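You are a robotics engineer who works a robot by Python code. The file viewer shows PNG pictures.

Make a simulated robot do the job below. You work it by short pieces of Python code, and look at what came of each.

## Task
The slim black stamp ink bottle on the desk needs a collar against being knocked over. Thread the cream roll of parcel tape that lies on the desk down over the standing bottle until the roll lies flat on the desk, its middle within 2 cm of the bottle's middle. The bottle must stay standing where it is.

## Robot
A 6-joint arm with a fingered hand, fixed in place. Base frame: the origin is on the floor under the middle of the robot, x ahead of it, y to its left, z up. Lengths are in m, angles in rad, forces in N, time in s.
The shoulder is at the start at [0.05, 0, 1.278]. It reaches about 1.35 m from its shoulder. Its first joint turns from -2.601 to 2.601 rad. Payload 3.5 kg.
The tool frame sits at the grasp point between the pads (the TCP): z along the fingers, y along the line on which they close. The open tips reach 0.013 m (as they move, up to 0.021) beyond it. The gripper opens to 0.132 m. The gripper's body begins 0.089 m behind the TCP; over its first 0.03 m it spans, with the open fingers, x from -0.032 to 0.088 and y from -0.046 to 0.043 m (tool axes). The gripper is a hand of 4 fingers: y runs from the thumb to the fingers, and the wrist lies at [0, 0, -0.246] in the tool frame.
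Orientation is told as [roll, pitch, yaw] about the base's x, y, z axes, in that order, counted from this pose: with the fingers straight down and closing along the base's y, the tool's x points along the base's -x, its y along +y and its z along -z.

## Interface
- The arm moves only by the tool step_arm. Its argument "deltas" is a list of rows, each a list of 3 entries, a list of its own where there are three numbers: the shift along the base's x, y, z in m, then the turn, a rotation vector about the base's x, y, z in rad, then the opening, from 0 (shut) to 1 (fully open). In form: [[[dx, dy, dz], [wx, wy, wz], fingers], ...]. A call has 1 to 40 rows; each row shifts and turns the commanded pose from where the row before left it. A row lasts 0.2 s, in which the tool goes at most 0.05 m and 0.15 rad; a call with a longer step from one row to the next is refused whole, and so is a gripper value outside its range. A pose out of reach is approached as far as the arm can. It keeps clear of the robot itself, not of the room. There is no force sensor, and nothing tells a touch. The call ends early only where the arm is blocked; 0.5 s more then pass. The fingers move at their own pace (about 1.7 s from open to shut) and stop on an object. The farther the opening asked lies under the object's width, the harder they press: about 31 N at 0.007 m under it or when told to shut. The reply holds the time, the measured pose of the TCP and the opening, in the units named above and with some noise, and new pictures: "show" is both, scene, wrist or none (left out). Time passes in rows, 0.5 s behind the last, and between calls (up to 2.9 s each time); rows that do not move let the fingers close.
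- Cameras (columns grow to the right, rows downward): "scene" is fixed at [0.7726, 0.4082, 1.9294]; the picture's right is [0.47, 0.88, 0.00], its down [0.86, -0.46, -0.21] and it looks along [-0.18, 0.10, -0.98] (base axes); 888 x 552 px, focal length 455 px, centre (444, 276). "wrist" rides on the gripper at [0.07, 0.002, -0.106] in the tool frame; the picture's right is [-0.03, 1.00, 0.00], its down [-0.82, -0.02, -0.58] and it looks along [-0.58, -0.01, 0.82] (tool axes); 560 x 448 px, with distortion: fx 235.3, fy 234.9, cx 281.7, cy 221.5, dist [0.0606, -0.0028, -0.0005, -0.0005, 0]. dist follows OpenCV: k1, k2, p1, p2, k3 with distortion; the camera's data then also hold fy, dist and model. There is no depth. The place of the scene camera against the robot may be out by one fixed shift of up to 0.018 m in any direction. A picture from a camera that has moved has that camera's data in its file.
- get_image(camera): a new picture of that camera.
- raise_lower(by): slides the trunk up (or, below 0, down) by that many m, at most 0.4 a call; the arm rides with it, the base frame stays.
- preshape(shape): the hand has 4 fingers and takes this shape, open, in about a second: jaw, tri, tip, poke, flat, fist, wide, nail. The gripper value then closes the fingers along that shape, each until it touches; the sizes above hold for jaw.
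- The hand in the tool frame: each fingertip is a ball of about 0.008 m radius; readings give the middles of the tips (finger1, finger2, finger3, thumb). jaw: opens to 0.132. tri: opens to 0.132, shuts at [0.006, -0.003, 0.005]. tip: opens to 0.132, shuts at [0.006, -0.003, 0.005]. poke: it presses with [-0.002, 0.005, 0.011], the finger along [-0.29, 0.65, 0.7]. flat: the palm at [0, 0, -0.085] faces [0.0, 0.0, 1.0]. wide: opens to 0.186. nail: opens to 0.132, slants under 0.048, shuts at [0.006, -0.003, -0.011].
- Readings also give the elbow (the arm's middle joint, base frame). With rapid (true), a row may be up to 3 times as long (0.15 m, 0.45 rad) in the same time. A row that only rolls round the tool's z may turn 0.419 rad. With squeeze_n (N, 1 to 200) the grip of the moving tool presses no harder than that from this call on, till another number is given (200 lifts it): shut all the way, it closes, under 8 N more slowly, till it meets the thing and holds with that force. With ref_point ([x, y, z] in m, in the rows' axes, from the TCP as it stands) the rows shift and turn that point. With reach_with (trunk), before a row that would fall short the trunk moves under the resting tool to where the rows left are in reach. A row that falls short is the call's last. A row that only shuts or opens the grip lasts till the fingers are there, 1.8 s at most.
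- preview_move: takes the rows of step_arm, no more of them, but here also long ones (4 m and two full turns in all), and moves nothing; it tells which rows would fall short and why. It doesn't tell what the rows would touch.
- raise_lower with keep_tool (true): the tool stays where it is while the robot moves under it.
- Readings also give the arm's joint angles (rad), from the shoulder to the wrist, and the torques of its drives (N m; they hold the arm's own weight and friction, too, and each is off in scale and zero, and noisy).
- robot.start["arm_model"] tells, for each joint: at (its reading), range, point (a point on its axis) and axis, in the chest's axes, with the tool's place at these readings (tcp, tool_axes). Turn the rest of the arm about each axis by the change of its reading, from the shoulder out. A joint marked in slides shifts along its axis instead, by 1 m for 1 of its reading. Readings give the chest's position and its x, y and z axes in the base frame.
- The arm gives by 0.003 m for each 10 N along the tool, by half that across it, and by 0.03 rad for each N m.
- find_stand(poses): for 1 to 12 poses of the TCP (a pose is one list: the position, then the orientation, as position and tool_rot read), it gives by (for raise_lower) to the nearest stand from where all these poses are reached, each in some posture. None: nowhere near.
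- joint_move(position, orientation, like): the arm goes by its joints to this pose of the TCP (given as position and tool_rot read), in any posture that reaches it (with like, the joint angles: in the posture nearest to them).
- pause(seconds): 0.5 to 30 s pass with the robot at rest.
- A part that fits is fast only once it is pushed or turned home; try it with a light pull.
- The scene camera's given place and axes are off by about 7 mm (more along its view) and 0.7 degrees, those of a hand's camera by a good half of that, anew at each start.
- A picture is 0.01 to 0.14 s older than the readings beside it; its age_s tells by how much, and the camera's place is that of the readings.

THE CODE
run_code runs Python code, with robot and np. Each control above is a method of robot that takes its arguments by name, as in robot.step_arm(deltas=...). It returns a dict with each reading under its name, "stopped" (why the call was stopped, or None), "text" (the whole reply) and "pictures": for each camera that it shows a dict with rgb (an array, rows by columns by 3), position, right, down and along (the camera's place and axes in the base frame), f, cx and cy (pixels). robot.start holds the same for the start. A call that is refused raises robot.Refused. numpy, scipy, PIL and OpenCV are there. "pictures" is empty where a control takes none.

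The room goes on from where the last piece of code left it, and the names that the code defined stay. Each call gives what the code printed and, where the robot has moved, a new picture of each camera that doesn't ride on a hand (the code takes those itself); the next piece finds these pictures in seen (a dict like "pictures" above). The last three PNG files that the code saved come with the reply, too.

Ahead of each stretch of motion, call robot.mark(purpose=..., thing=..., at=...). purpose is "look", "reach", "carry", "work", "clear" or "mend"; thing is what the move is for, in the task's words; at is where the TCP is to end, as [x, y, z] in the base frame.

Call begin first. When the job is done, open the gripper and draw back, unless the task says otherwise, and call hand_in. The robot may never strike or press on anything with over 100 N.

Request:
begin()

```text
The code runs in /workdir/runs/start0.
t: 0.0
position: [0.1819, 0.759, 1.032]
tool_rot: [0.001, 0.0, 0.001]
gripper_width: 0.1318
shape: jaw
fingertips: [[0.0179, 0.0734, 0.0053], [-0.0174, 0.074, 0.0051], [-0.0177, -0.0739, 0.005], [0.0177, -0.074, 0.0056]]
joint angles: [-1.398, 0.0, 0.141, 0.147, 0.0, -1.571, -0.173]
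joint torques: [0.22, 0.02, 0.28, -0.02, 0.02, -0.04, 0.01]
elbow: [0.1657, 0.6591, 1.278]
trunk travel left (down, up): [-0.943, 0.027]
chest position: [0.0009, 0.0001, 1.2789]
chest axes: [[1.0, 0.0, 0.0], [0.0, 1.0, 0.0], [0.0, 0.0, 1.0]]
at 0 s; pictures: scene
```

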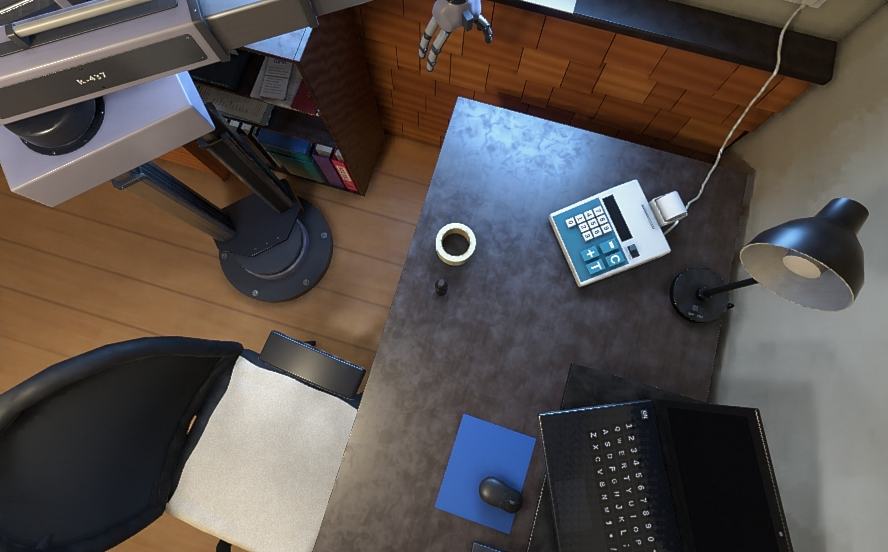

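```python
from PIL import Image
import cv2, json
S=robot.start
print({k:(v if k not in('pictures',) else list(v.keys())) for k,v in S.items()})
p=S['pictures']['scene']
print({k:v for k,v in p.items() if k!='rgb'})
im=Image.fromarray(p['rgb'])
im.crop((410,205,500,315)).resize((900,1100),Image.BICUBIC).save('a.png')
r=robot.get_image(camera='wrist')
w=r['pictures']['wrist']
print({k:v for k,v in w.items() if k!='rgb'})
Image.fromarray(w['rgb']).resize((1120,896),Image.BICUBIC).save('b.png')
```

```text
{'stopped': None, 'text': 't: 0.0\nposition: [0.1819, 0.759, 1.032]\ntool_rot: [0.001, 0.0, 0.001]\ngripper_width: 0.1318\nshape: jaw\nfingertips: [[0.0179, 0.0734, 0.0053], [-0.0174, 0.074, 0.0051], [-0.0177, -0.0739, 0.005], [0.0177, -0.074, 0.0056]]\njoint angles: [-1.398, 0.0, 0.141, 0.147, 0.0, -1.571, -0.173]\njoint torques: [0.22, 0.02, 0.28, -0.02, 0.02, -0.04, 0.01]\nelbow: [0.1657, 0.6591, 1.278]\ntrunk travel left (down, up): [-0.943, 0.027]\nchest position: [0.0009, 0.0001, 1.2789]\nchest axes: [[1.0, 0.0, 0.0], [0.0, 1.0, 0.0], [0.0, 0.0, 1.0]]', 't': 0.0, 'position': [0.1819, 0.759, 1.032], 'tool_rot': [0.001, 0.0, 0.001], 'gripper_width': 0.1318, 'shape': 'jaw', 'fingertips': [[0.0179, 0.0734, 0.0053], [-0.0174, 0.074, 0.0051], [-0.0177, -0.0739, 0.005], [0.0177, -0.074, 0.0056]], 'joint angles': [-1.398, 0.0, 0.141, 0.147, 0.0, -1.571, -0.173], 'joint torques': [0.22, 0.02, 0.28, -0.02, 0.02, -0.04, 0.01], 'elbow': [0.1657, 0.6591, 1.278], 'trunk travel left (down, up)': [-0.943, 0.027], 'chest position': [0.0009, 0.0001, 1.2789], 'chest axes': [[1.0, 0.0, 0.0], [0.0, 1.0, 0.0], [0.0, 0.0, 1.0]], 'pictures': ['scene', 'wrist'], 'arm_model': {'at': [-1.39801, 0.0, 0.1419, 0.14713, 0.0, -1.5708, -0.17279], 'range': [[-2.56563, 2.56563], [0.0, 0.0], [0.0, 0.31416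], [0.0, 0.31416], [-2.86234, 2.86234], [-2.00713, 2.00713], [-3.00197, 3.00197]], 'point': [[0.05, 0.0, -0.11], [0.05, 0.0, 0.0], [0.1363, 0.4945, 0.0], [0.165, 0.6591, 0.0], [0.165, 0.6591, 0.0], [0.1822, 0.7577, 0.0], [0.1822, 0.7577, -0.065]], 'axis': [[0.0, 0.0, -1.0], [0.0, 0.0, 0.0], [0.1719, 0.9851, 0.0], [0.1719, 0.9851, 0.0], [0.1719, 0.9851, 0.0], [0.9851, -0.1719, 0.0], [0.0, 0.0, -1.0]], 'slides': [False, False, True, True, False, False, False], 'tcp': [0.1822, 0.7576, -0.2464], 'tool_axes': [[-1.0, -0.0001, 0.0], [-0.0001, 1.0, 0.0], [0.0, 0.0, -1.0]]}}
{'position': array([0.7726, 0.4082, 1.9294]), 'right': array([0.4741, 0.8805, 0.    ]), 'down': array([ 0.8612, -0.4637, -0.2081]), 'along': array([-0.1832,  0.0987, -0.9781]), 'f': 454.9, 'cx': 444.0, 'cy': 276.0, 'age_s': 0.064}
{'position': array([0.1116, 0.7607, 1.1375]), 'right': array([ 2.620e-02,  9.997e-01, -8.000e-04]), 'down': array([ 0.8163, -0.0209,  0.5772]), 'along': array([ 0.577 , -0.0157, -0.8166]), 'f': 235.3, 'cx': 281.7, 'cy': 221.5, 'fy': 234.9, 'dist': array([ 0.0606, -0.0028, -0.0005, -0.0005,  0.    ]), 'model': 'radial', 'age_s': 0.036}
at 0 s; pictures: a.png, b.png
```

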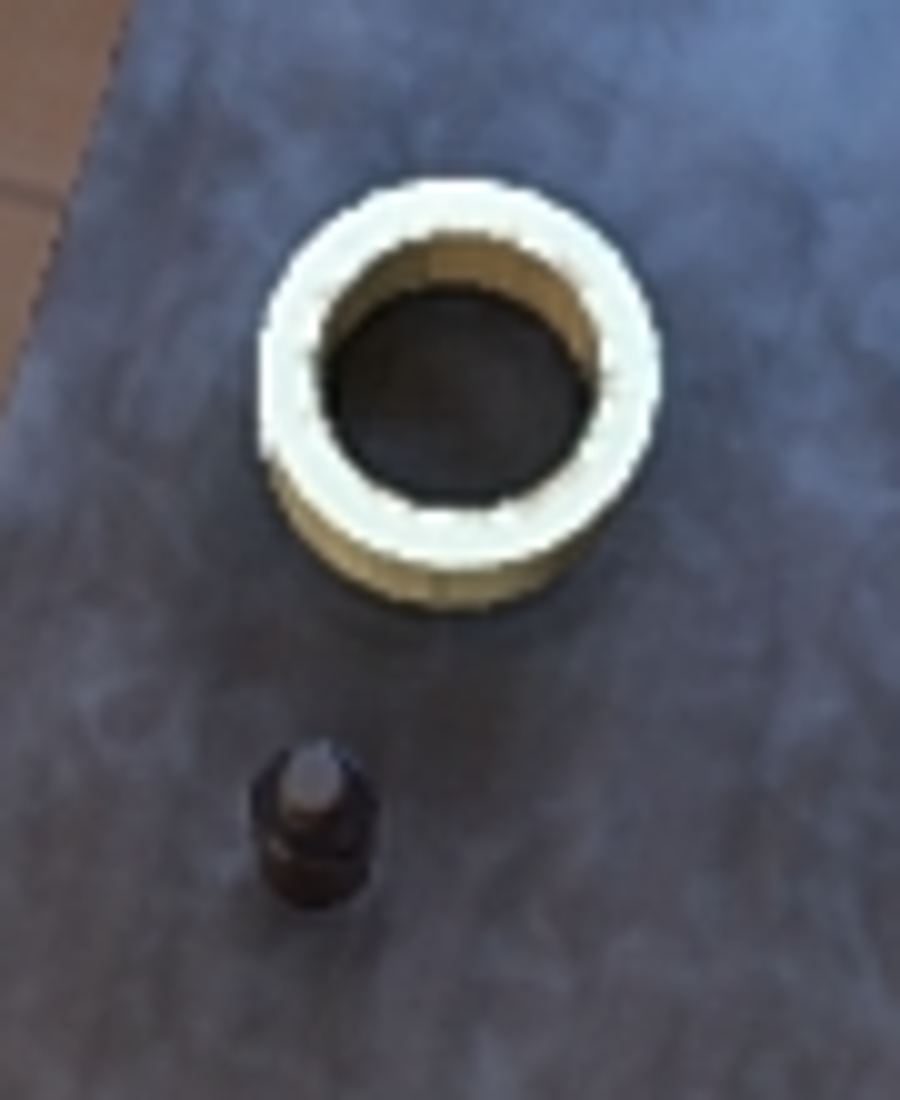

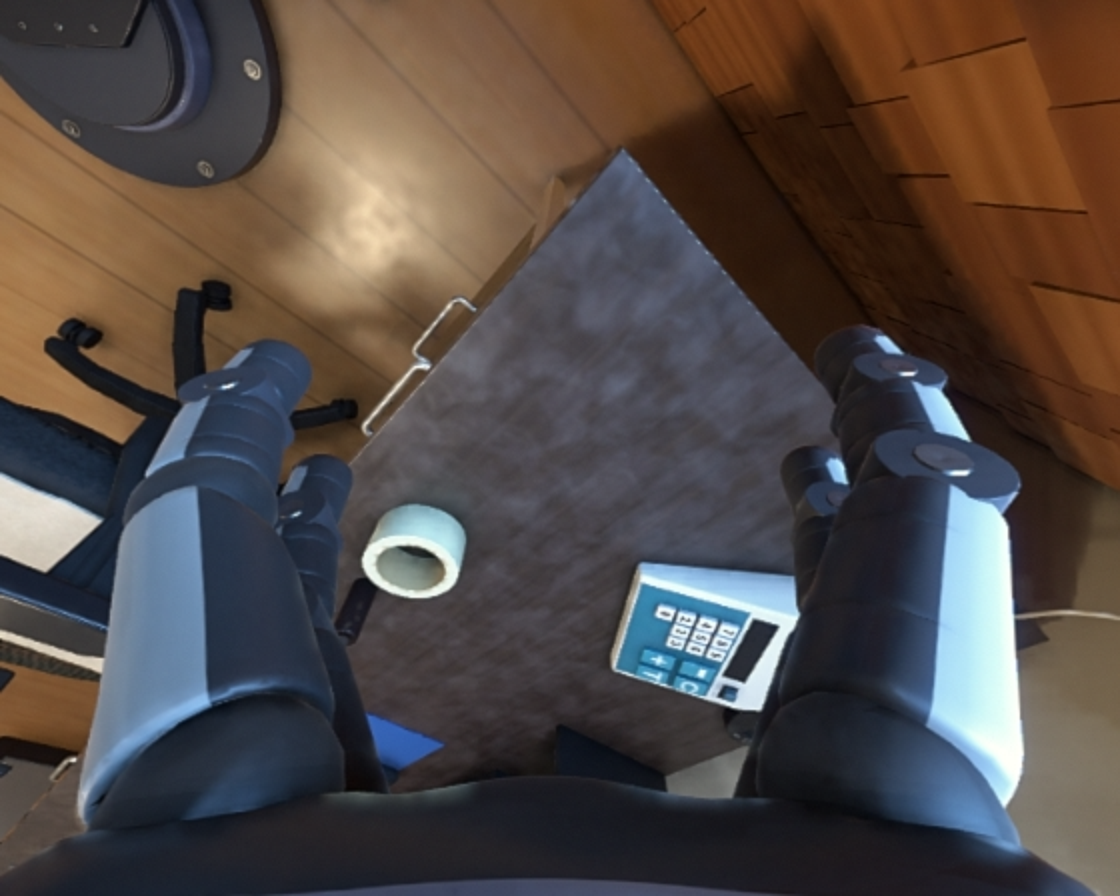

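```python
def ray(c,u,v):
    if 'dist' in c:
        K=np.array([[c['f'],0,c['cx']],[0,c['fy'],c['cy']],[0,0,1]])
        x,y=cv2.undistortPoints(np.array([[[u,v]]],float),K,np.array(c['dist']))[0,0]
    else:
        x,y=(u-c['cx'])/c['f'],(v-c['cy'])/c['f']
    d=np.array(c['along'])+x*np.array(c['right'])+y*np.array(c['down'])
    return np.array(c['position']),d/np.linalg.norm(d)
def proj(c,P):
    P=np.atleast_2d(P)-np.array(c['position'])
    X=np.stack([P@c['right'],P@c['down'],P@c['along']],1)
    x,y=X[:,0]/X[:,2],X[:,1]/X[:,2]
    if 'dist' in c:
        k1,k2,p1,p2,k3=c['dist']; r2=x*x+y*y; k=1+k1*r2+k2*r2**2+k3*r2**3
        x,y=x*k+2*p1*x*y+p2*(r2+2*x*x), y*k+p1*(r2+2*y*y)+2*p2*x*y
    return np.stack([c['cx']+c['f']*x,c['cy']+c.get('fy',c['f'])*y],1)
def tri(*rs):
    A=np.zeros((3,3));b=np.zeros(3)
    for o,d in rs:
        M=np.eye(3)-np.outer(d,d);A+=M;b+=M@o
    P=np.linalg.solve(A,b)
    return P,[np.linalg.norm(np.cross(P-o,d)) for o,d in rs]
def onz(c,u,v,z):
    o,d=ray(c,u,v);return o+d*(z-o[2])/d[2]
def crop(c,box,s,name,gain=1.0,gamma=1.0):
    a=c['rgb'].astype(float)/255
    a=np.clip(a*gain,0,1)**gamma
    im=Image.fromarray((a*255).astype(np.uint8)).crop(box)
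    im=im.resize((im.width*s,im.height*s),Image.BICUBIC); im.save(name); return im
sc0=p; w0=w
print('corner',tri(ray(sc0,458.5,97),ray(w0,311,74)))
print('tape top',tri(ray(sc0,455.5,241.7),ray(w0,205,283)))
print('mousepad',tri(ray(sc0,536,438),ray(w0,222,372)))
print('bottle top',tri(ray(sc0,440.7,282),ray(w0,171,320)))
crop(w0,(150,235,250,335),10,'a.png',1.3,0.7)
crop(sc0,(425,265,460,305),24,'b.png',1.3,0.7)
```

```text
corner (array([0.13482908, 0.79584559, 0.80255733]), [np.float64(0.0011976710264498683), np.float64(0.0011976710264498792)])
tape top (array([0.49749527, 0.59032032, 0.80754429]), [np.float64(0.0004021203860393135), np.float64(0.0004021203860394893)])
mousepad (array([1.01674766, 0.53126712, 0.75589126]), [np.float64(0.0015121389272949105), np.float64(0.0015121389272950152)])
bottle top (array([0.57846009, 0.50660056, 0.83607785]), [np.float64(0.0026303899208868784), np.float64(0.0026303899208868406)])
at 0 s; pictures: a.png, b.png
```

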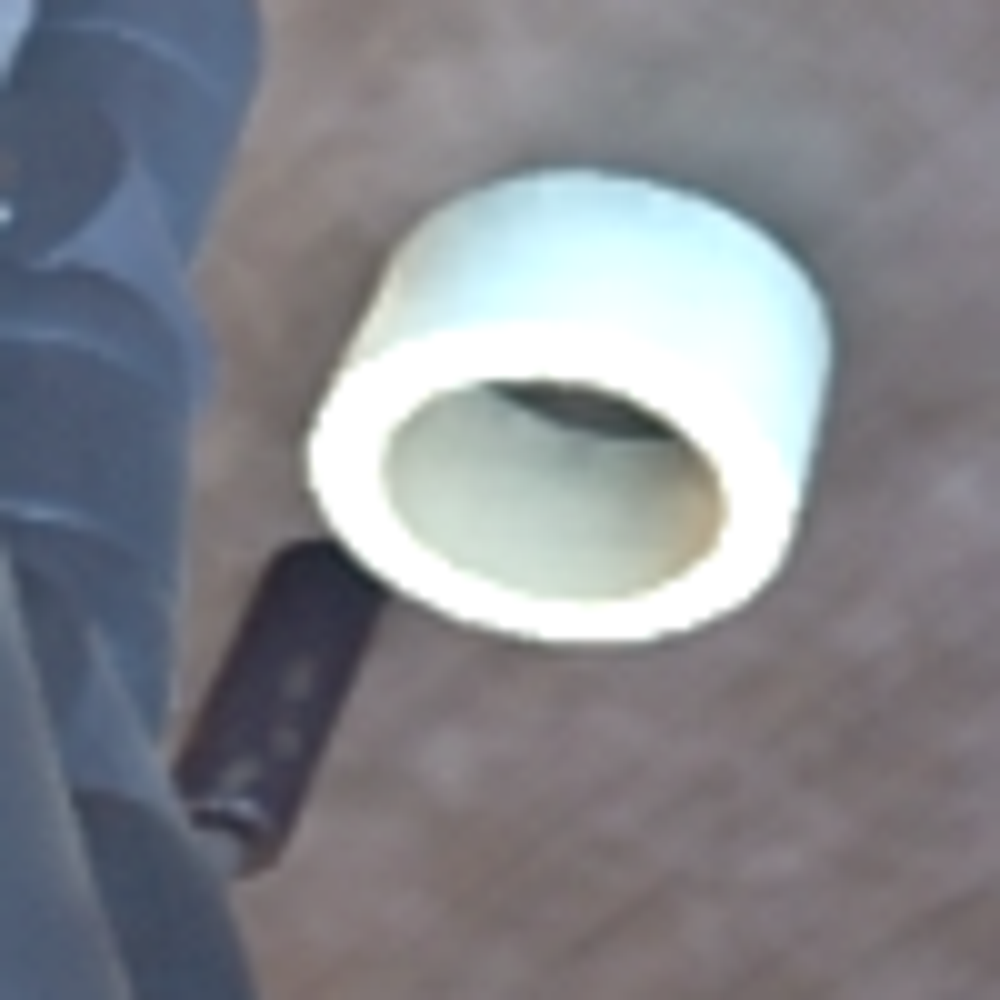

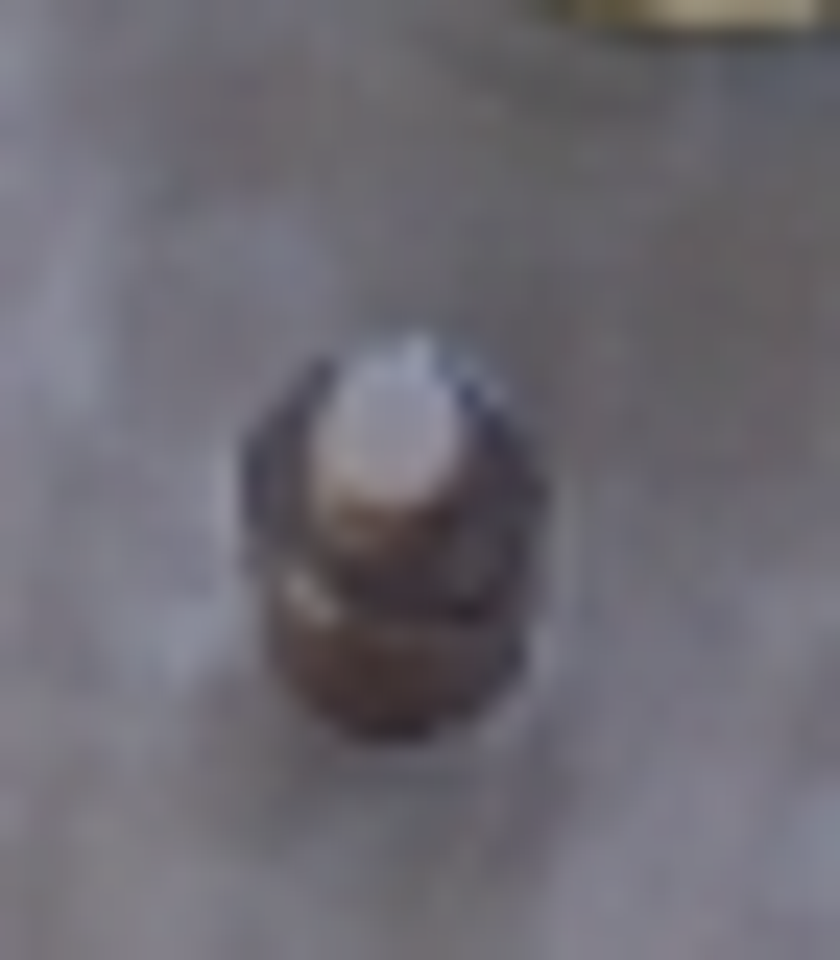

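```python
P0=np.array(S['position'])
for tgt,yaw in (([0.44,0.64,0.95],-0.78),([0.4975,0.59,0.79],-0.78),([0.58,0.51,0.79],-0.78)):
    d=np.array(tgt)-P0
    r=robot.preview_move(deltas=[[list(d),[0,0,yaw],1.0]])
    print(r['text'])
print(robot.find_stand(poses=[[0.4975,0.59,0.79,0,0,-0.78],[0.58,0.51,0.92,0,0,-0.78],[0.58,0.51,0.79,0,0,-0.78]])['text'])
crop(sc0,(0,0,520,320),2,'a.png',1.2,0.7)
```

```text
would fall short: row 1 (row 1: the arm can't take that pose from this posture; short by 0.292 m and 0.768 rad; no clear posture reaches the last pose from here; with reach_with the robot looks for a place from which the rows are in reach)
fingertips at the last pose, as now bent (base frame): [[0.48, 0.704, 0.945], [0.505, 0.679, 0.945], [0.401, 0.573, 0.945], [0.375, 0.599, 0.945]]
would fall short: row 1 (row 1: the arm can't take that pose from this posture; short by 0.431 m and 0.785 rad; no clear posture reaches the last pose from here; with reach_with the robot looks for a place from which the rows are in reach)
fingertips at the last pose, as now bent (base frame): [[0.537, 0.654, 0.785], [0.563, 0.629, 0.785], [0.459, 0.523, 0.785], [0.433, 0.549, 0.785]]
would fall short: row 1 (row 1: the arm can't take that pose from this posture; short by 0.526 m and 0.785 rad; no clear posture reaches the last pose from here; with reach_with the robot looks for a place from which the rows are in reach)
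fingertips at the last pose, as now bent (base frame): [[0.62, 0.574, 0.785], [0.645, 0.549, 0.785], [0.541, 0.443, 0.785], [0.515, 0.469, 0.785]]
by: None
at 0 s; pictures: scene, a.png
```

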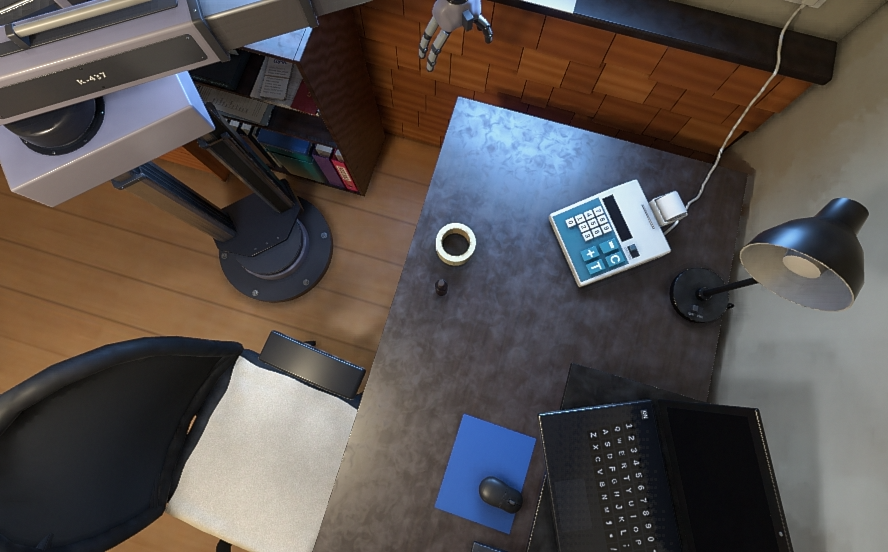

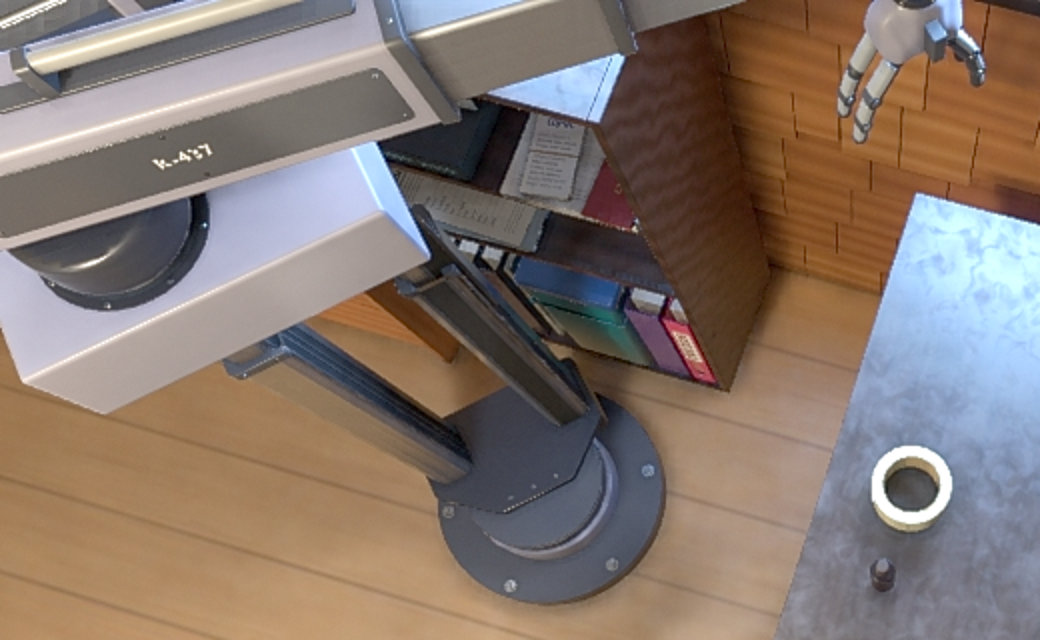

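```python
for d,yaw in (([0.26,-0.12,0],-0.78),([0.316,-0.169,0],-0.78),([0,0,-0.01],0),([0,0,-0.02],0),([0,0,-0.03],0),([0,0,-0.04],0),([0,0,-0.05],0),([0,0,-0.07],0),([0,0,0.02],0),([0.26,-0.12,-0.03],-0.78)):
    r=robot.preview_move(deltas=[[list(d),[0,0,yaw],1.0]])
    print(d,r['text'].split('\n')[0])
for ps in ([[0.4975,0.59,0.79,0,0,-0.78]],[[0.4975,0.59,0.79,0,0,-0.78],[0.4975,0.59,0.82,0,0,-0.78]],[[0.4975,0.59,0.79,0,0,-0.78],[0.4975,0.59,0.85,0,0,-0.78]],[[0.58,0.51,0.92,0,0,-0.78]]):
    print(robot.find_stand(poses=ps)['text'])
```

```text
[0.26, -0.12, 0] every row is in reach
[0.316, -0.169, 0] every row is in reach
[0, 0, -0.01] would fall short: row 1 (row 1: the arm can't take that pose from this posture; short by 0.01 m and 0.0 rad; no clear posture reaches the last pose from here; with reach_with the robot looks for a place from which the rows are in reach)
[0, 0, -0.02] would fall short: row 1 (row 1: the arm can't take that pose from this posture; short by 0.02 m and 0.0 rad; no clear posture reaches the last pose from here; with reach_with the robot looks for a place from which the rows are in reach)
[0, 0, -0.03] would fall short: row 1 (row 1: the arm can't take that pose from this posture; short by 0.03 m and 0.0 rad; no clear posture reaches the last pose from here; with reach_with the robot looks for a place from which the rows are in reach)
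[0, 0, -0.04] would fall short: row 1 (row 1: the arm can't take that pose from this posture; short by 0.039 m and 0.0 rad; no clear posture reaches the last pose from here; with reach_with the robot looks for a place from which the rows are in reach)
[0, 0, -0.05] would fall short: row 1 (row 1: the arm can't take that pose from this posture; short by 0.049 m and 0.0 rad; the last pose is in reach with the trunk moved by -0.05 m; with reach_with the robot looks for a place from which the rows are in reach)
[0, 0, -0.07] would fall short: row 1 (row 1: the arm can't take that pose from this posture; short by 0.07 m and 0.0 rad; no clear posture reaches the last pose from here; with reach_with the robot looks for a place from which the rows are in reach)
[0, 0, 0.02] would fall short: row 1 (row 1: the arm can't take that pose from this posture; short by 0.02 m and 0.0 rad; no clear posture reaches the last pose from here; with reach_with the robot looks for a place from which the rows are in reach)
[0.26, -0.12, -0.03] would fall short: row 1 (row 1: the arm can't take that pose from this posture; short by 0.264 m and 0.716 rad; no clear posture reaches the last pose from here; with reach_with the robot looks for a place from which the rows are in reach)
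by: None
by: None
by: None
by: None
at 0 s; pictures: scene
```

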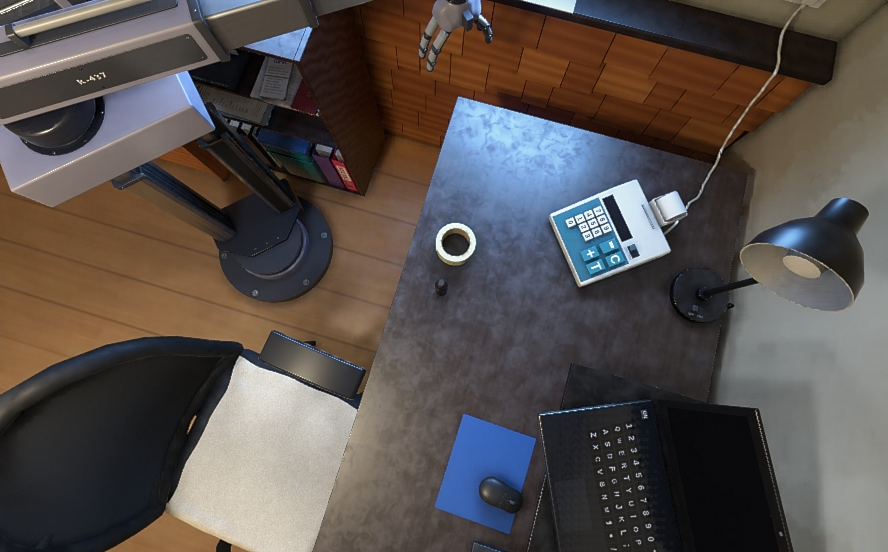

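```python
def rows(d,w,g,n,g0=None):
    t=np.linspace(0,1,n+1); s=0.5-0.5*np.cos(np.pi*t); ds=np.diff(s)
    return [[[float(x) for x in np.array(d)*k],[float(x) for x in np.array(w)*k],float(g if g0 is None else g0+(g-g0)*s[i+1])] for i,k in enumerate(ds)]
tgt=np.array([0.4975,0.590,P0[2]])
robot.mark(purpose='reach',thing='cream roll of parcel tape',at=[0.4975,0.590,0.79])
d=tgt-P0
r=robot.step_arm(deltas=rows(d,[0,0,-0.79],1.0,13),show='both')
print(r['text'])
r1=r
w1=robot.get_image(camera='wrist')['pictures']['wrist']; sc1=r['pictures']['scene']
crop(w1,(0,0,560,448),2,'a.png')
```

```text
t: 3.0
position: [0.4981, 0.5892, 1.0312]
tool_rot: [-0.001, 0.0, -0.788]
gripper_width: 0.1318
shape: jaw
fingertips: [[0.0179, 0.0734, 0.0053], [-0.0174, 0.074, 0.0051], [-0.0177, -0.0739, 0.005], [0.0177, -0.074, 0.0056]]
joint angles: [-0.918, 0.0, 0.127, 0.133, 0.003, -1.573, 0.136]
joint torques: [-0.25, 0.0, -0.13, -0.24, -0.06, 0.03, 0.04]
elbow: [0.4375, 0.5099, 1.277]
joints allow a turn about the tool's z of: [2.793, -3.142]
trunk travel left (down, up): [-0.943, 0.027]
chest position: [0.0009, 0.0001, 1.2789]
chest axes: [[1.0, 0.0, 0.0], [0.0, 1.0, 0.0], [0.0, 0.0, 1.0]]
at 3 s; pictures: scene, a.png
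```

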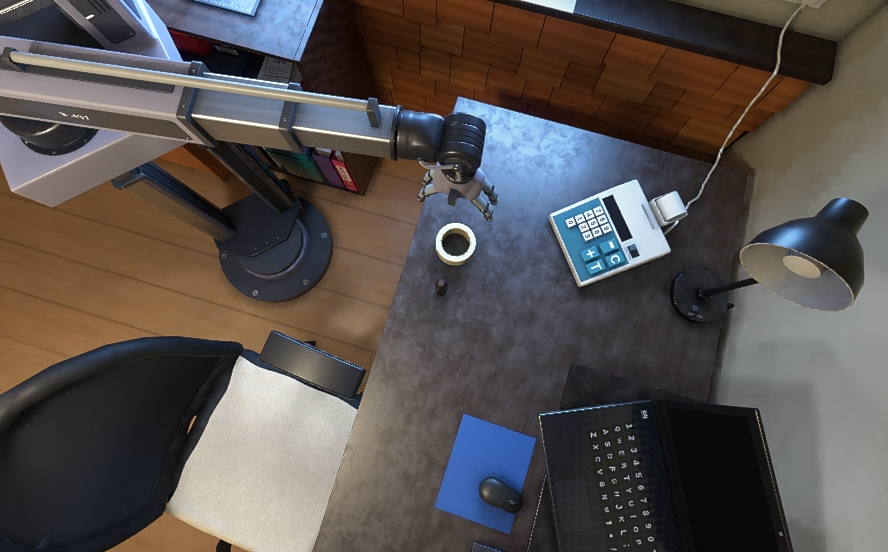

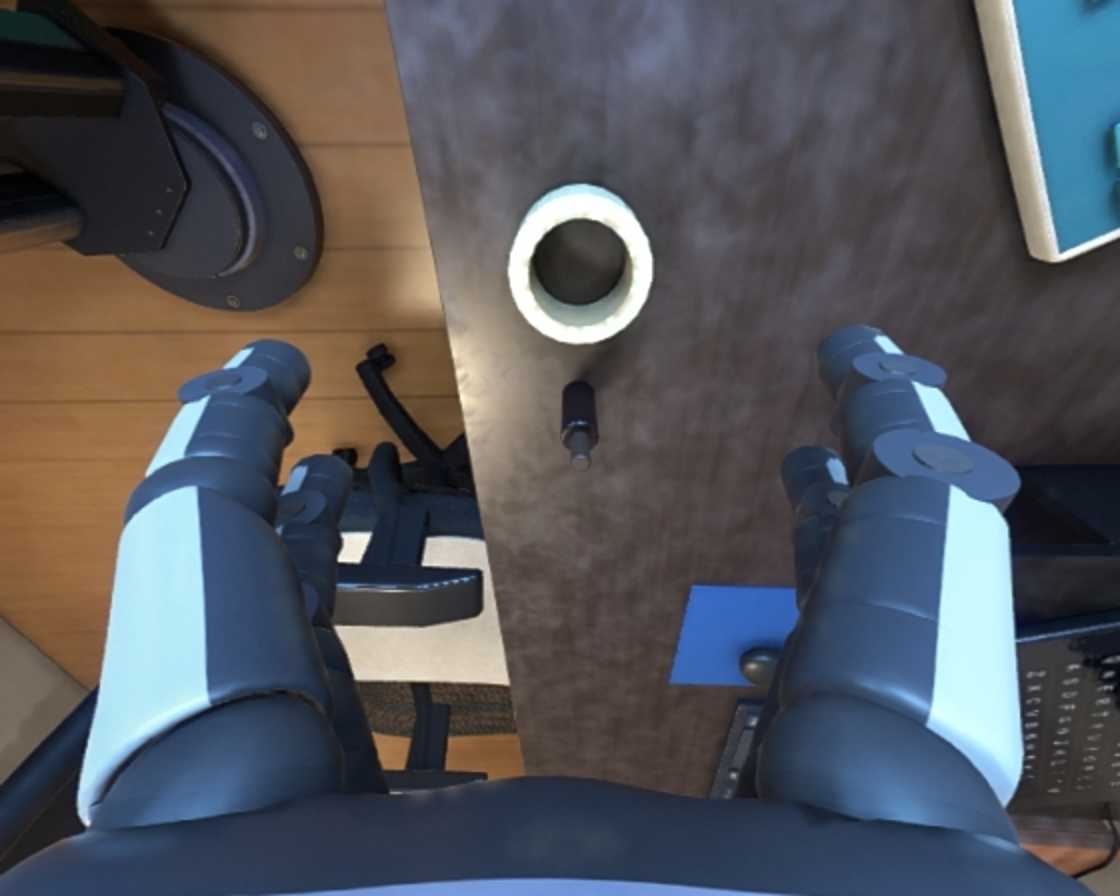

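```python
print({k:v for k,v in w1.items() if k!='rgb'})
crop(w1,(245,85,335,180),11,'a.png')
crop(w1,(270,180,310,245),16,'b.png',1.3,0.7)
```

```text
{'position': array([0.4506, 0.639 , 1.1388]), 'right': array([ 0.7268,  0.6869, -0.0012]), 'down': array([ 0.5618, -0.5935,  0.5763]), 'along': array([ 0.3952, -0.4195, -0.8172]), 'f': 235.3, 'cx': 281.7, 'cy': 221.5, 'fy': 234.9, 'dist': array([ 0.0606, -0.0028, -0.0005, -0.0005,  0.    ]), 'model': 'radial', 'age_s': 0.034}
at 3 s; pictures: a.png, b.png
```

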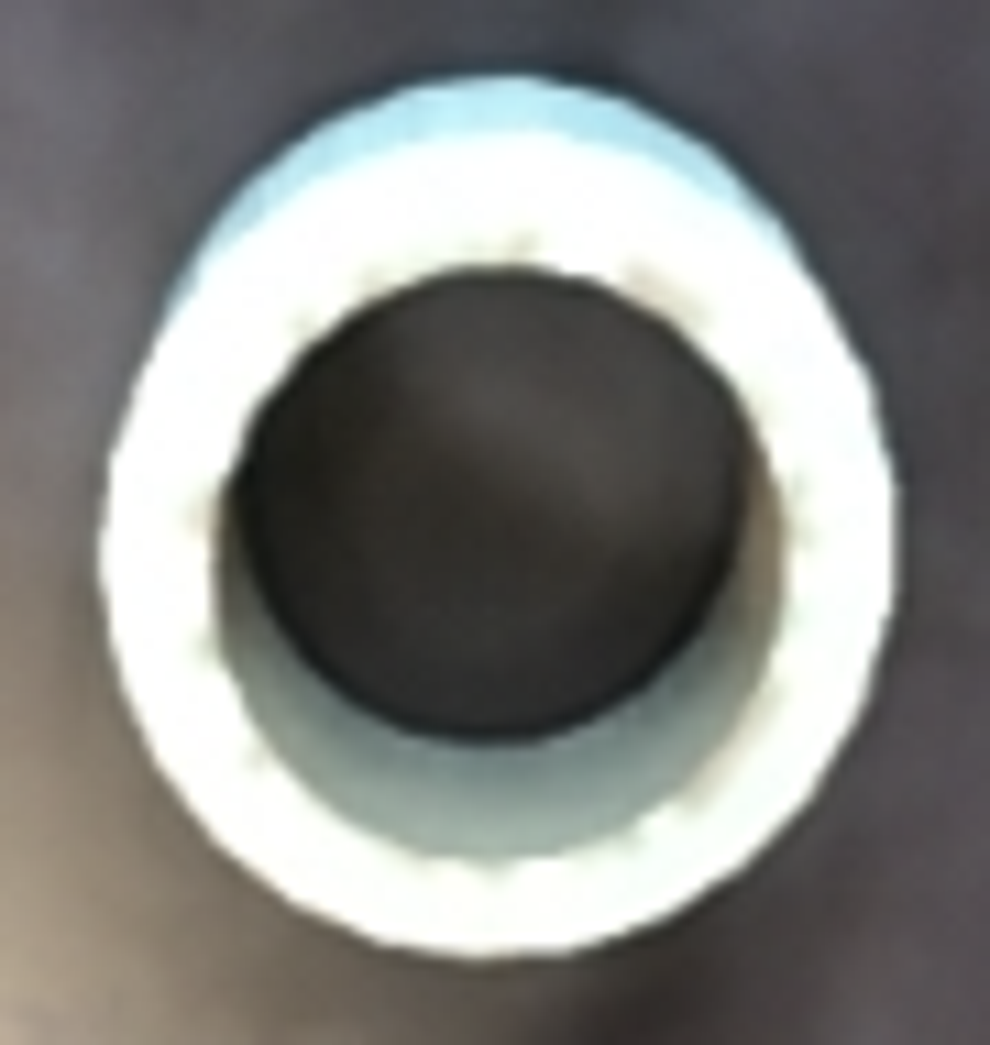

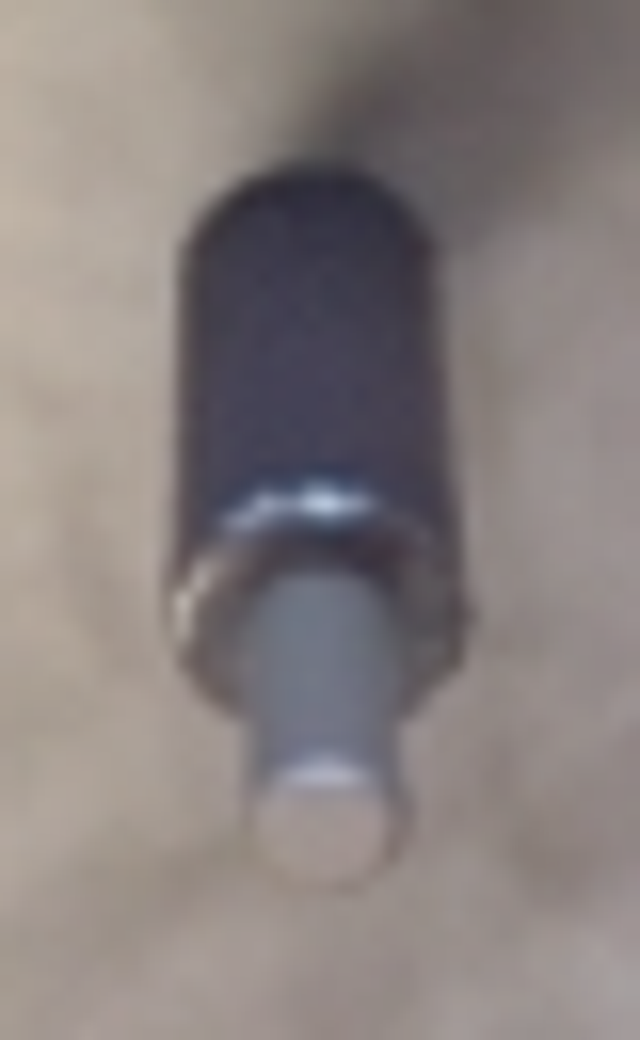

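```python
from scipy.optimize import least_squares
def pts(box,s,L): return [(box[0]+x/s,box[1]+y/s) for x,y in L]
def circ(c,cx,cy,z,R,n=360):
    a=np.linspace(0,2*np.pi,n); return proj(c,np.stack([cx+R*np.cos(a),cy+R*np.sin(a),np.full(n,z)],1))
def cres(c,uv,cx,cy,z,R):
    out=[]
    for u,v in uv:
        Q=onz(c,u,v,z); dd=Q[:2]-[cx,cy]; e=np.linalg.norm(dd)-R
        Q2=Q.copy(); Q2[:2]+=dd/np.linalg.norm(dd)*1e-4
        # pixel distance normal to the curve
        tng=np.array([-dd[1],dd[0],0])/np.linalg.norm(dd)
        a,b,t=proj(c,[Q,Q2,Q+tng*1e-4]); t=(t-a)/np.linalg.norm(t-a); n=np.array([-t[1],t[0]])
        out.append(e*abs((b-a)@n)/1e-4)
    return out
obs=[(w1,'to',pts((245,85),11,[(100,550),(897,540),(500,958),(510,132),(220,840),(800,810),(370,935),(660,920)])),
(w1,'ti',pts((245,85),11,[(213,560),(787,560),(500,266),(495,862),(300,350),(700,355)])),
(w1,'bo',pts((245,85),11,[(500,74),(300,143),(700,140)])),
(w1,'bi',pts((245,85),11,[(490,742),(320,675),(660,675)])),
(w0,'to',pts((150,235),10,[(308,455),(590,643),(797,530),(520,325),(400,592),(740,603)])),
(w0,'ti',pts((150,235),10,[(383,460),(725,510),(530,380),(590,600)])),
(w0,'bo',pts((150,235),10,[(580,170),(828,330),(730,210),(450,205)])),
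(w0,'bi',pts((150,235),10,[(620,437),(520,408)]))]
def f(x,obs):
    cx,cy,zt,zb,Ro,Ri=x; o=[]
    for c,k,uv in obs: o+=cres(c,uv,cx,cy,zt if k[0]=='t' else zb,Ro if k[1]=='o' else Ri)
    return o
s=least_squares(f,[0.4975,0.59,0.807,0.757,0.051,0.036],args=(obs,)); print('tape',s.x.round(4),np.std(s.fun))
cx,cy,zt,zb,Ro,Ri=s.x
bt=pts((270,180),16,[(325,828)])[0]; bs=pts((270,180),16,[(318,612)])[0]; bb=pts((270,180),16,[(308,285)])[0]
B=onz(w1,*bb,zb); print('bottle base',B)
for nm,uv in(('top',bt),('shoulder',bs)):
    print(nm,tri(ray(w1,*uv),(B,np.array([0,0,1.]))))
print('shoulder by two views',tri(ray(w1,*bs),ray(w0,150+23.5,235+80.5)))
print('base by two views',tri(ray(w1,*bb),ray(w0,150+33.0,235+58.5)))
print('mousepad',tri(ray(w1,346,293),ray(w0,222,372)))
print('calc',tri(ray(w1,526,131),ray(w0,306,334)))
print('scene: tape at zt',onz(sc0,456,242.3,zt),'bottle base',onz(sc0,425+395/24,265+610/24,zb))
for z in (0.85,0.86,0.87,0.88): print(z,onz(sc0,425+388/24,265+425/24,z),onz(w1,*bt,z))
```

```text
tape [0.5291 0.5755 0.784  0.7352 0.0527 0.0379] 0.795372379668491
bottle base [0.61746499 0.48330659 0.73521369]
top (array([0.61710831, 0.4829278 , 0.84392069]), [np.float64(0.0005202858361427373), np.float64(0.0005202858361427525)])
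shoulder (array([0.61722525, 0.48305123, 0.80608612]), [np.float64(0.00035025836018423627), np.float64(0.00035025836018432675)])
shoulder by two views (array([0.62184963, 0.48315199, 0.79772528]), [np.float64(0.004111420777838362), np.float64(0.004111420777838192)])
base by two views (array([0.61683264, 0.48733793, 0.73826244]), [np.float64(0.002830188387393508), np.float64(0.0028301883873934086)])
mousepad (array([0.64185899, 0.58019497, 0.94511422]), [np.float64(0.05502988376875015), np.float64(0.05502988376875024)])
calc (array([0.78702967, 0.8136419 , 0.75655388]), [np.float64(0.0006835564686717135), np.float64(0.0006835564686717489)])
scene: tape at zt [0.49359474 0.59414432 0.78397725] bottle base [0.58031184 0.5041099  0.73521369]
0.85 [0.58178155 0.50322556 0.85      ] [0.61332621 0.48577444 0.85      ]
0.86 [0.58354937 0.5023452  0.86      ] [0.60769165 0.49108004 0.86      ]
0.87 [0.58531719 0.50146485 0.87      ] [0.60205709 0.49638563 0.87      ]
0.88 [0.58708501 0.50058449 0.88      ] [0.59642252 0.50169123 0.88      ]
at 3 s; pictures: none, as the robot has not moved
```

```python
from scipy.spatial.transform import Rotation as Rot
from PIL import ImageDraw
def Rtool(r): return Rot.from_euler('xyz',r['tool_rot']).as_matrix()@np.diag([-1,1,-1.])
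def tips(r): return np.array(r['position'])+np.array(r['fingertips'])@Rtool(r).T
def overlay(c,box,s,name,marks=(),curves=(),gain=1.0,gamma=1.0):
    im=crop(c,box,s,name,gain,gamma); d=ImageDraw.Draw(im)
    for u,v in marks:
        x,y=(u-box[0])*s,(v-box[1])*s; d.line([x-6,y,x+6,y],fill=(255,0,0));d.line([x,y-6,x,y+6],fill=(255,0,0))
    for cv in curves:
        d.line([((u-box[0])*s,(v-box[1])*s) for u,v in cv],fill=(0,255,0))
    im.save(name)
def ball(c,P,R=0.008):
    d=P-c['position']; d/=np.linalg.norm(d); a=np.cross(d,[1,0,0]);a/=np.linalg.norm(a);b=np.cross(d,a)
    t=np.linspace(0,2*np.pi,60); return proj(c,P+R*(np.outer(np.cos(t),a)+np.outer(np.sin(t),b)))
T=tips(r1)
overlay(sc1,(400,140,520,240),9,'a.png',proj(sc1,T),[ball(sc1,t) for t in T],1.2,0.7)
overlay(w1,(80,140,500,300),3,'b.png',proj(w1,T),[ball(w1,t) for t in T],1.2,0.7)
T0=tips(S)
overlay(sc0,(400,0,520,100),9,'c.png',proj(sc0,T0),[ball(sc0,t) for t in T0],1.2,0.7)
print(proj(sc0,[[0,0,0],[0,0,0.02]]),proj(w0,[[0,0,0]]),proj(w1,[[0,0,0]]))
```

```text
[[277.97412594 258.93947743]
 [276.32452201 257.80833561]] [[59.64617063  8.74802829]] [[96.44637148 93.306182  ]]
at 3 s; pictures: a.png, b.png, c.png
```

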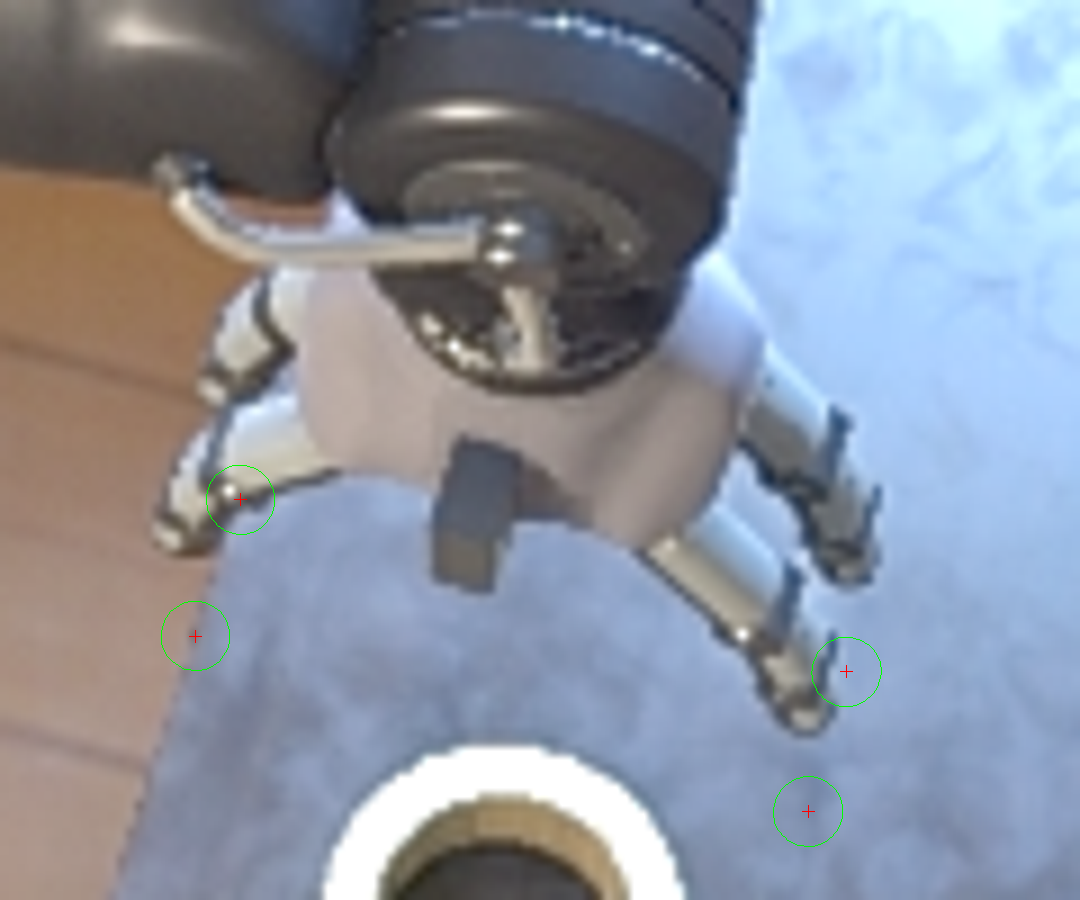

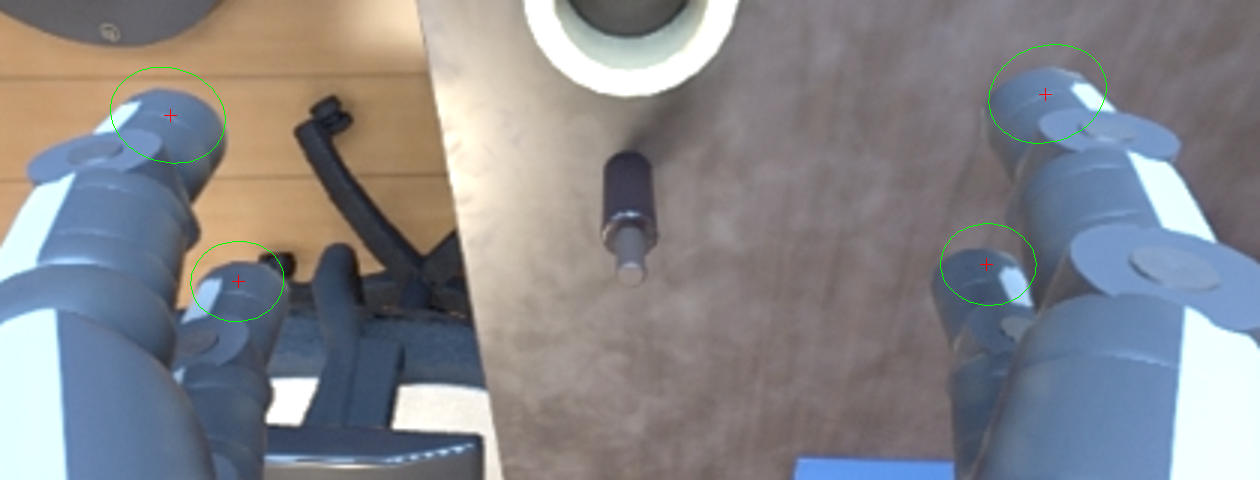

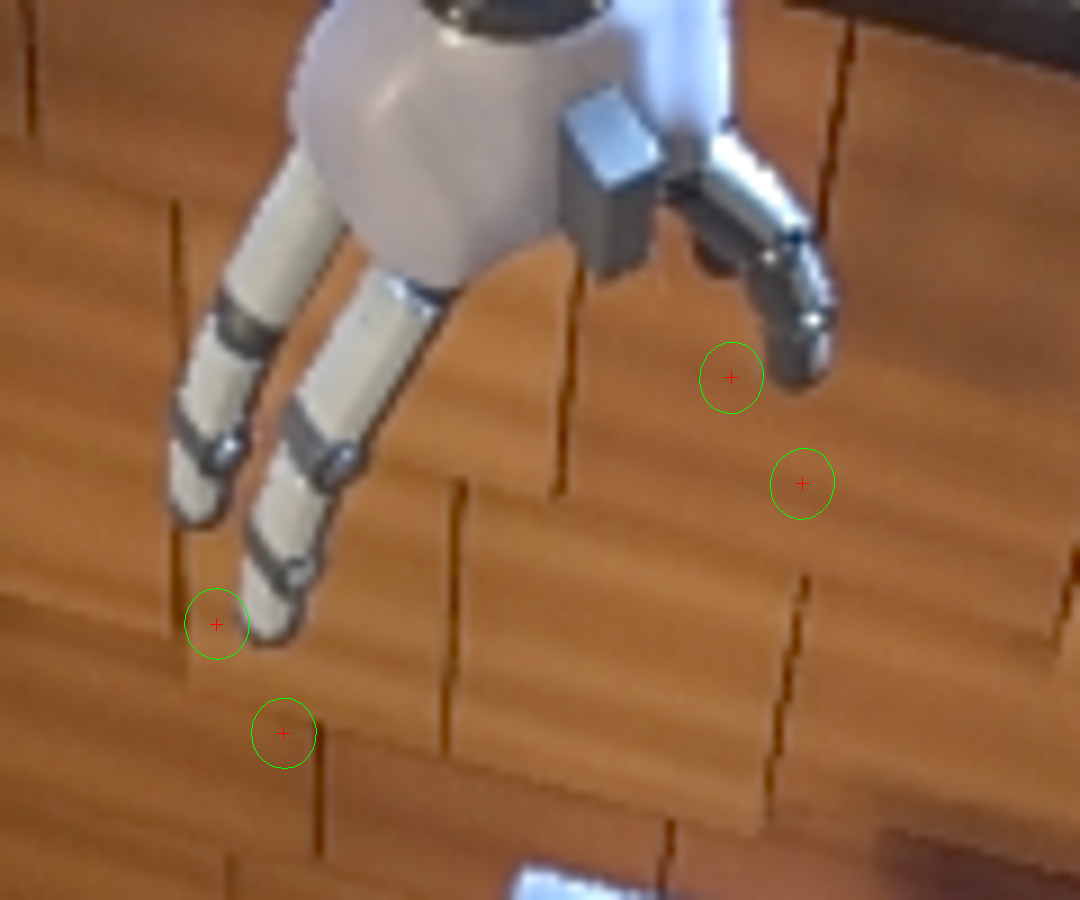

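```python
print('shelf foot',onz(sc0,365,195,0),'shelf top',tri(ray(sc0,300,62),(onz(sc0,365,195,0),np.array([0,0,1.]))))
robot.mark(purpose='reach',thing='cream roll of parcel tape',at=[0.525,0.579,0.775])
r=robot.raise_lower(by=-0.16)
print(r['text']); r2=r
g=robot.get_image(camera='wrist'); w2=g['pictures']['wrist']; 
sc2=robot.get_image(camera='scene')['pictures']['scene']
print({k:v for k,v in w2.items() if k!='rgb'})
crop(w2,(0,0,560,448),2,'a.png')
```

```text
shelf foot [-0.0862195   0.46633612  0.        ] shelf top (array([-0.08657487,  0.45945128,  0.90482543]), [np.float64(0.006894003525487059), np.float64(0.0068940035254870255)])
t: 5.1
position: [0.4981, 0.5887, 0.8702]
tool_rot: [-0.001, 0.0, -0.788]
gripper_width: 0.1318
shape: jaw
fingertips: [[0.0179, 0.0734, 0.0053], [-0.0174, 0.074, 0.0051], [-0.0177, -0.0739, 0.005], [0.0177, -0.074, 0.0056]]
joint angles: [-0.92, 0.0, 0.127, 0.133, 0.002, -1.571, 0.134]
joint torques: [0.08, -0.03, -0.07, -0.09, 0.03, -0.04, 0.01]
elbow: [0.4402, 0.5082, 1.1157]
trunk travel left (down, up): [-0.783, 0.187]
chest position: [-0.0008, 0.0007, 1.1172]
chest axes: [[1.0, 0.0, 0.0], [0.0, 1.0, -0.0001], [0.0, 0.0001, 1.0]]
{'position': array([0.45  , 0.6395, 0.9782]), 'right': array([7.265e-01, 6.872e-01, 2.000e-04]), 'down': array([ 0.561 , -0.5932,  0.5774]), 'along': array([ 0.3969, -0.4193, -0.8165]), 'f': 235.3, 'cx': 281.7, 'cy': 221.5, 'fy': 234.9, 'dist': array([ 0.0606, -0.0028, -0.0005, -0.0005,  0.    ]), 'model': 'radial', 'age_s': 0.04}
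at 5 s; pictures: scene, a.png
```

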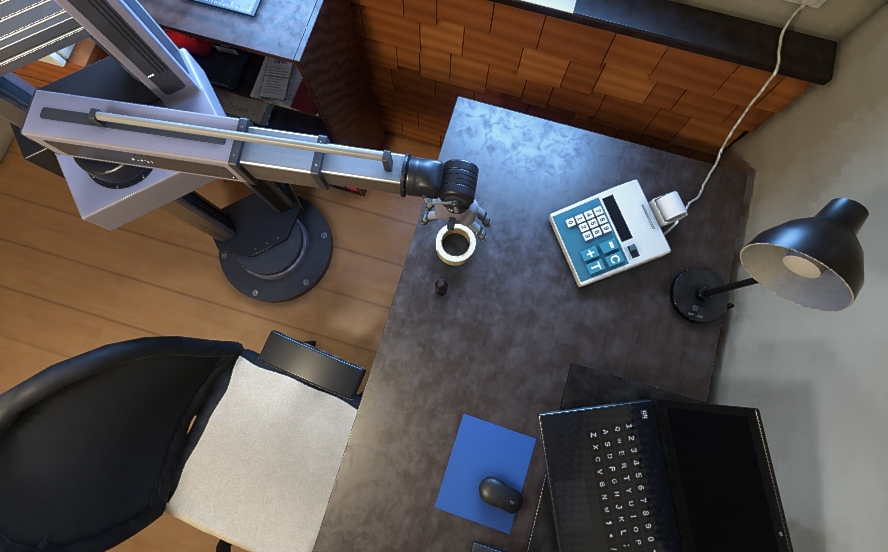

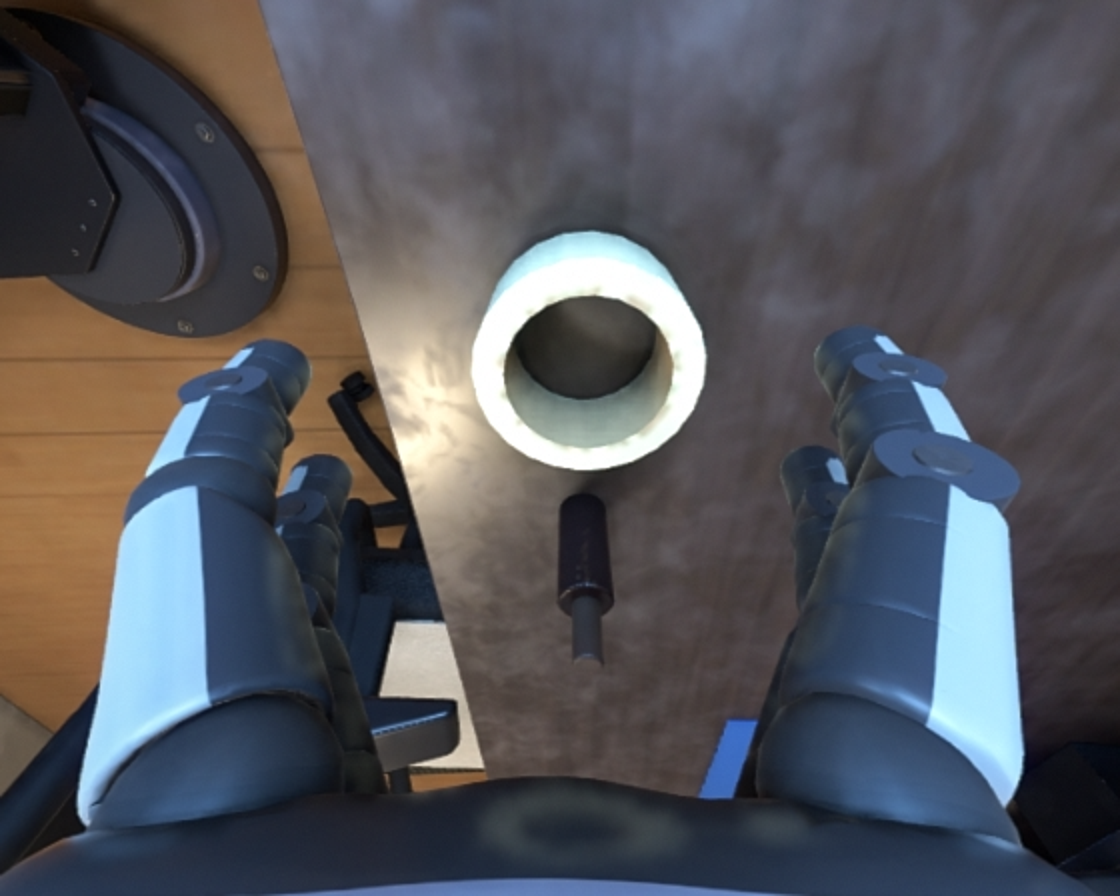

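```python
crop(w2,(228,108,360,242),8,'a.png')
crop(w2,(265,240,320,345),10,'b.png',1.4,0.7)
overlay(sc2,(410,185,500,275),12,'c.png',proj(sc2,tips(r2)),[],1.2,0.7)
```

```text
at 5 s; pictures: a.png, b.png, c.png
```

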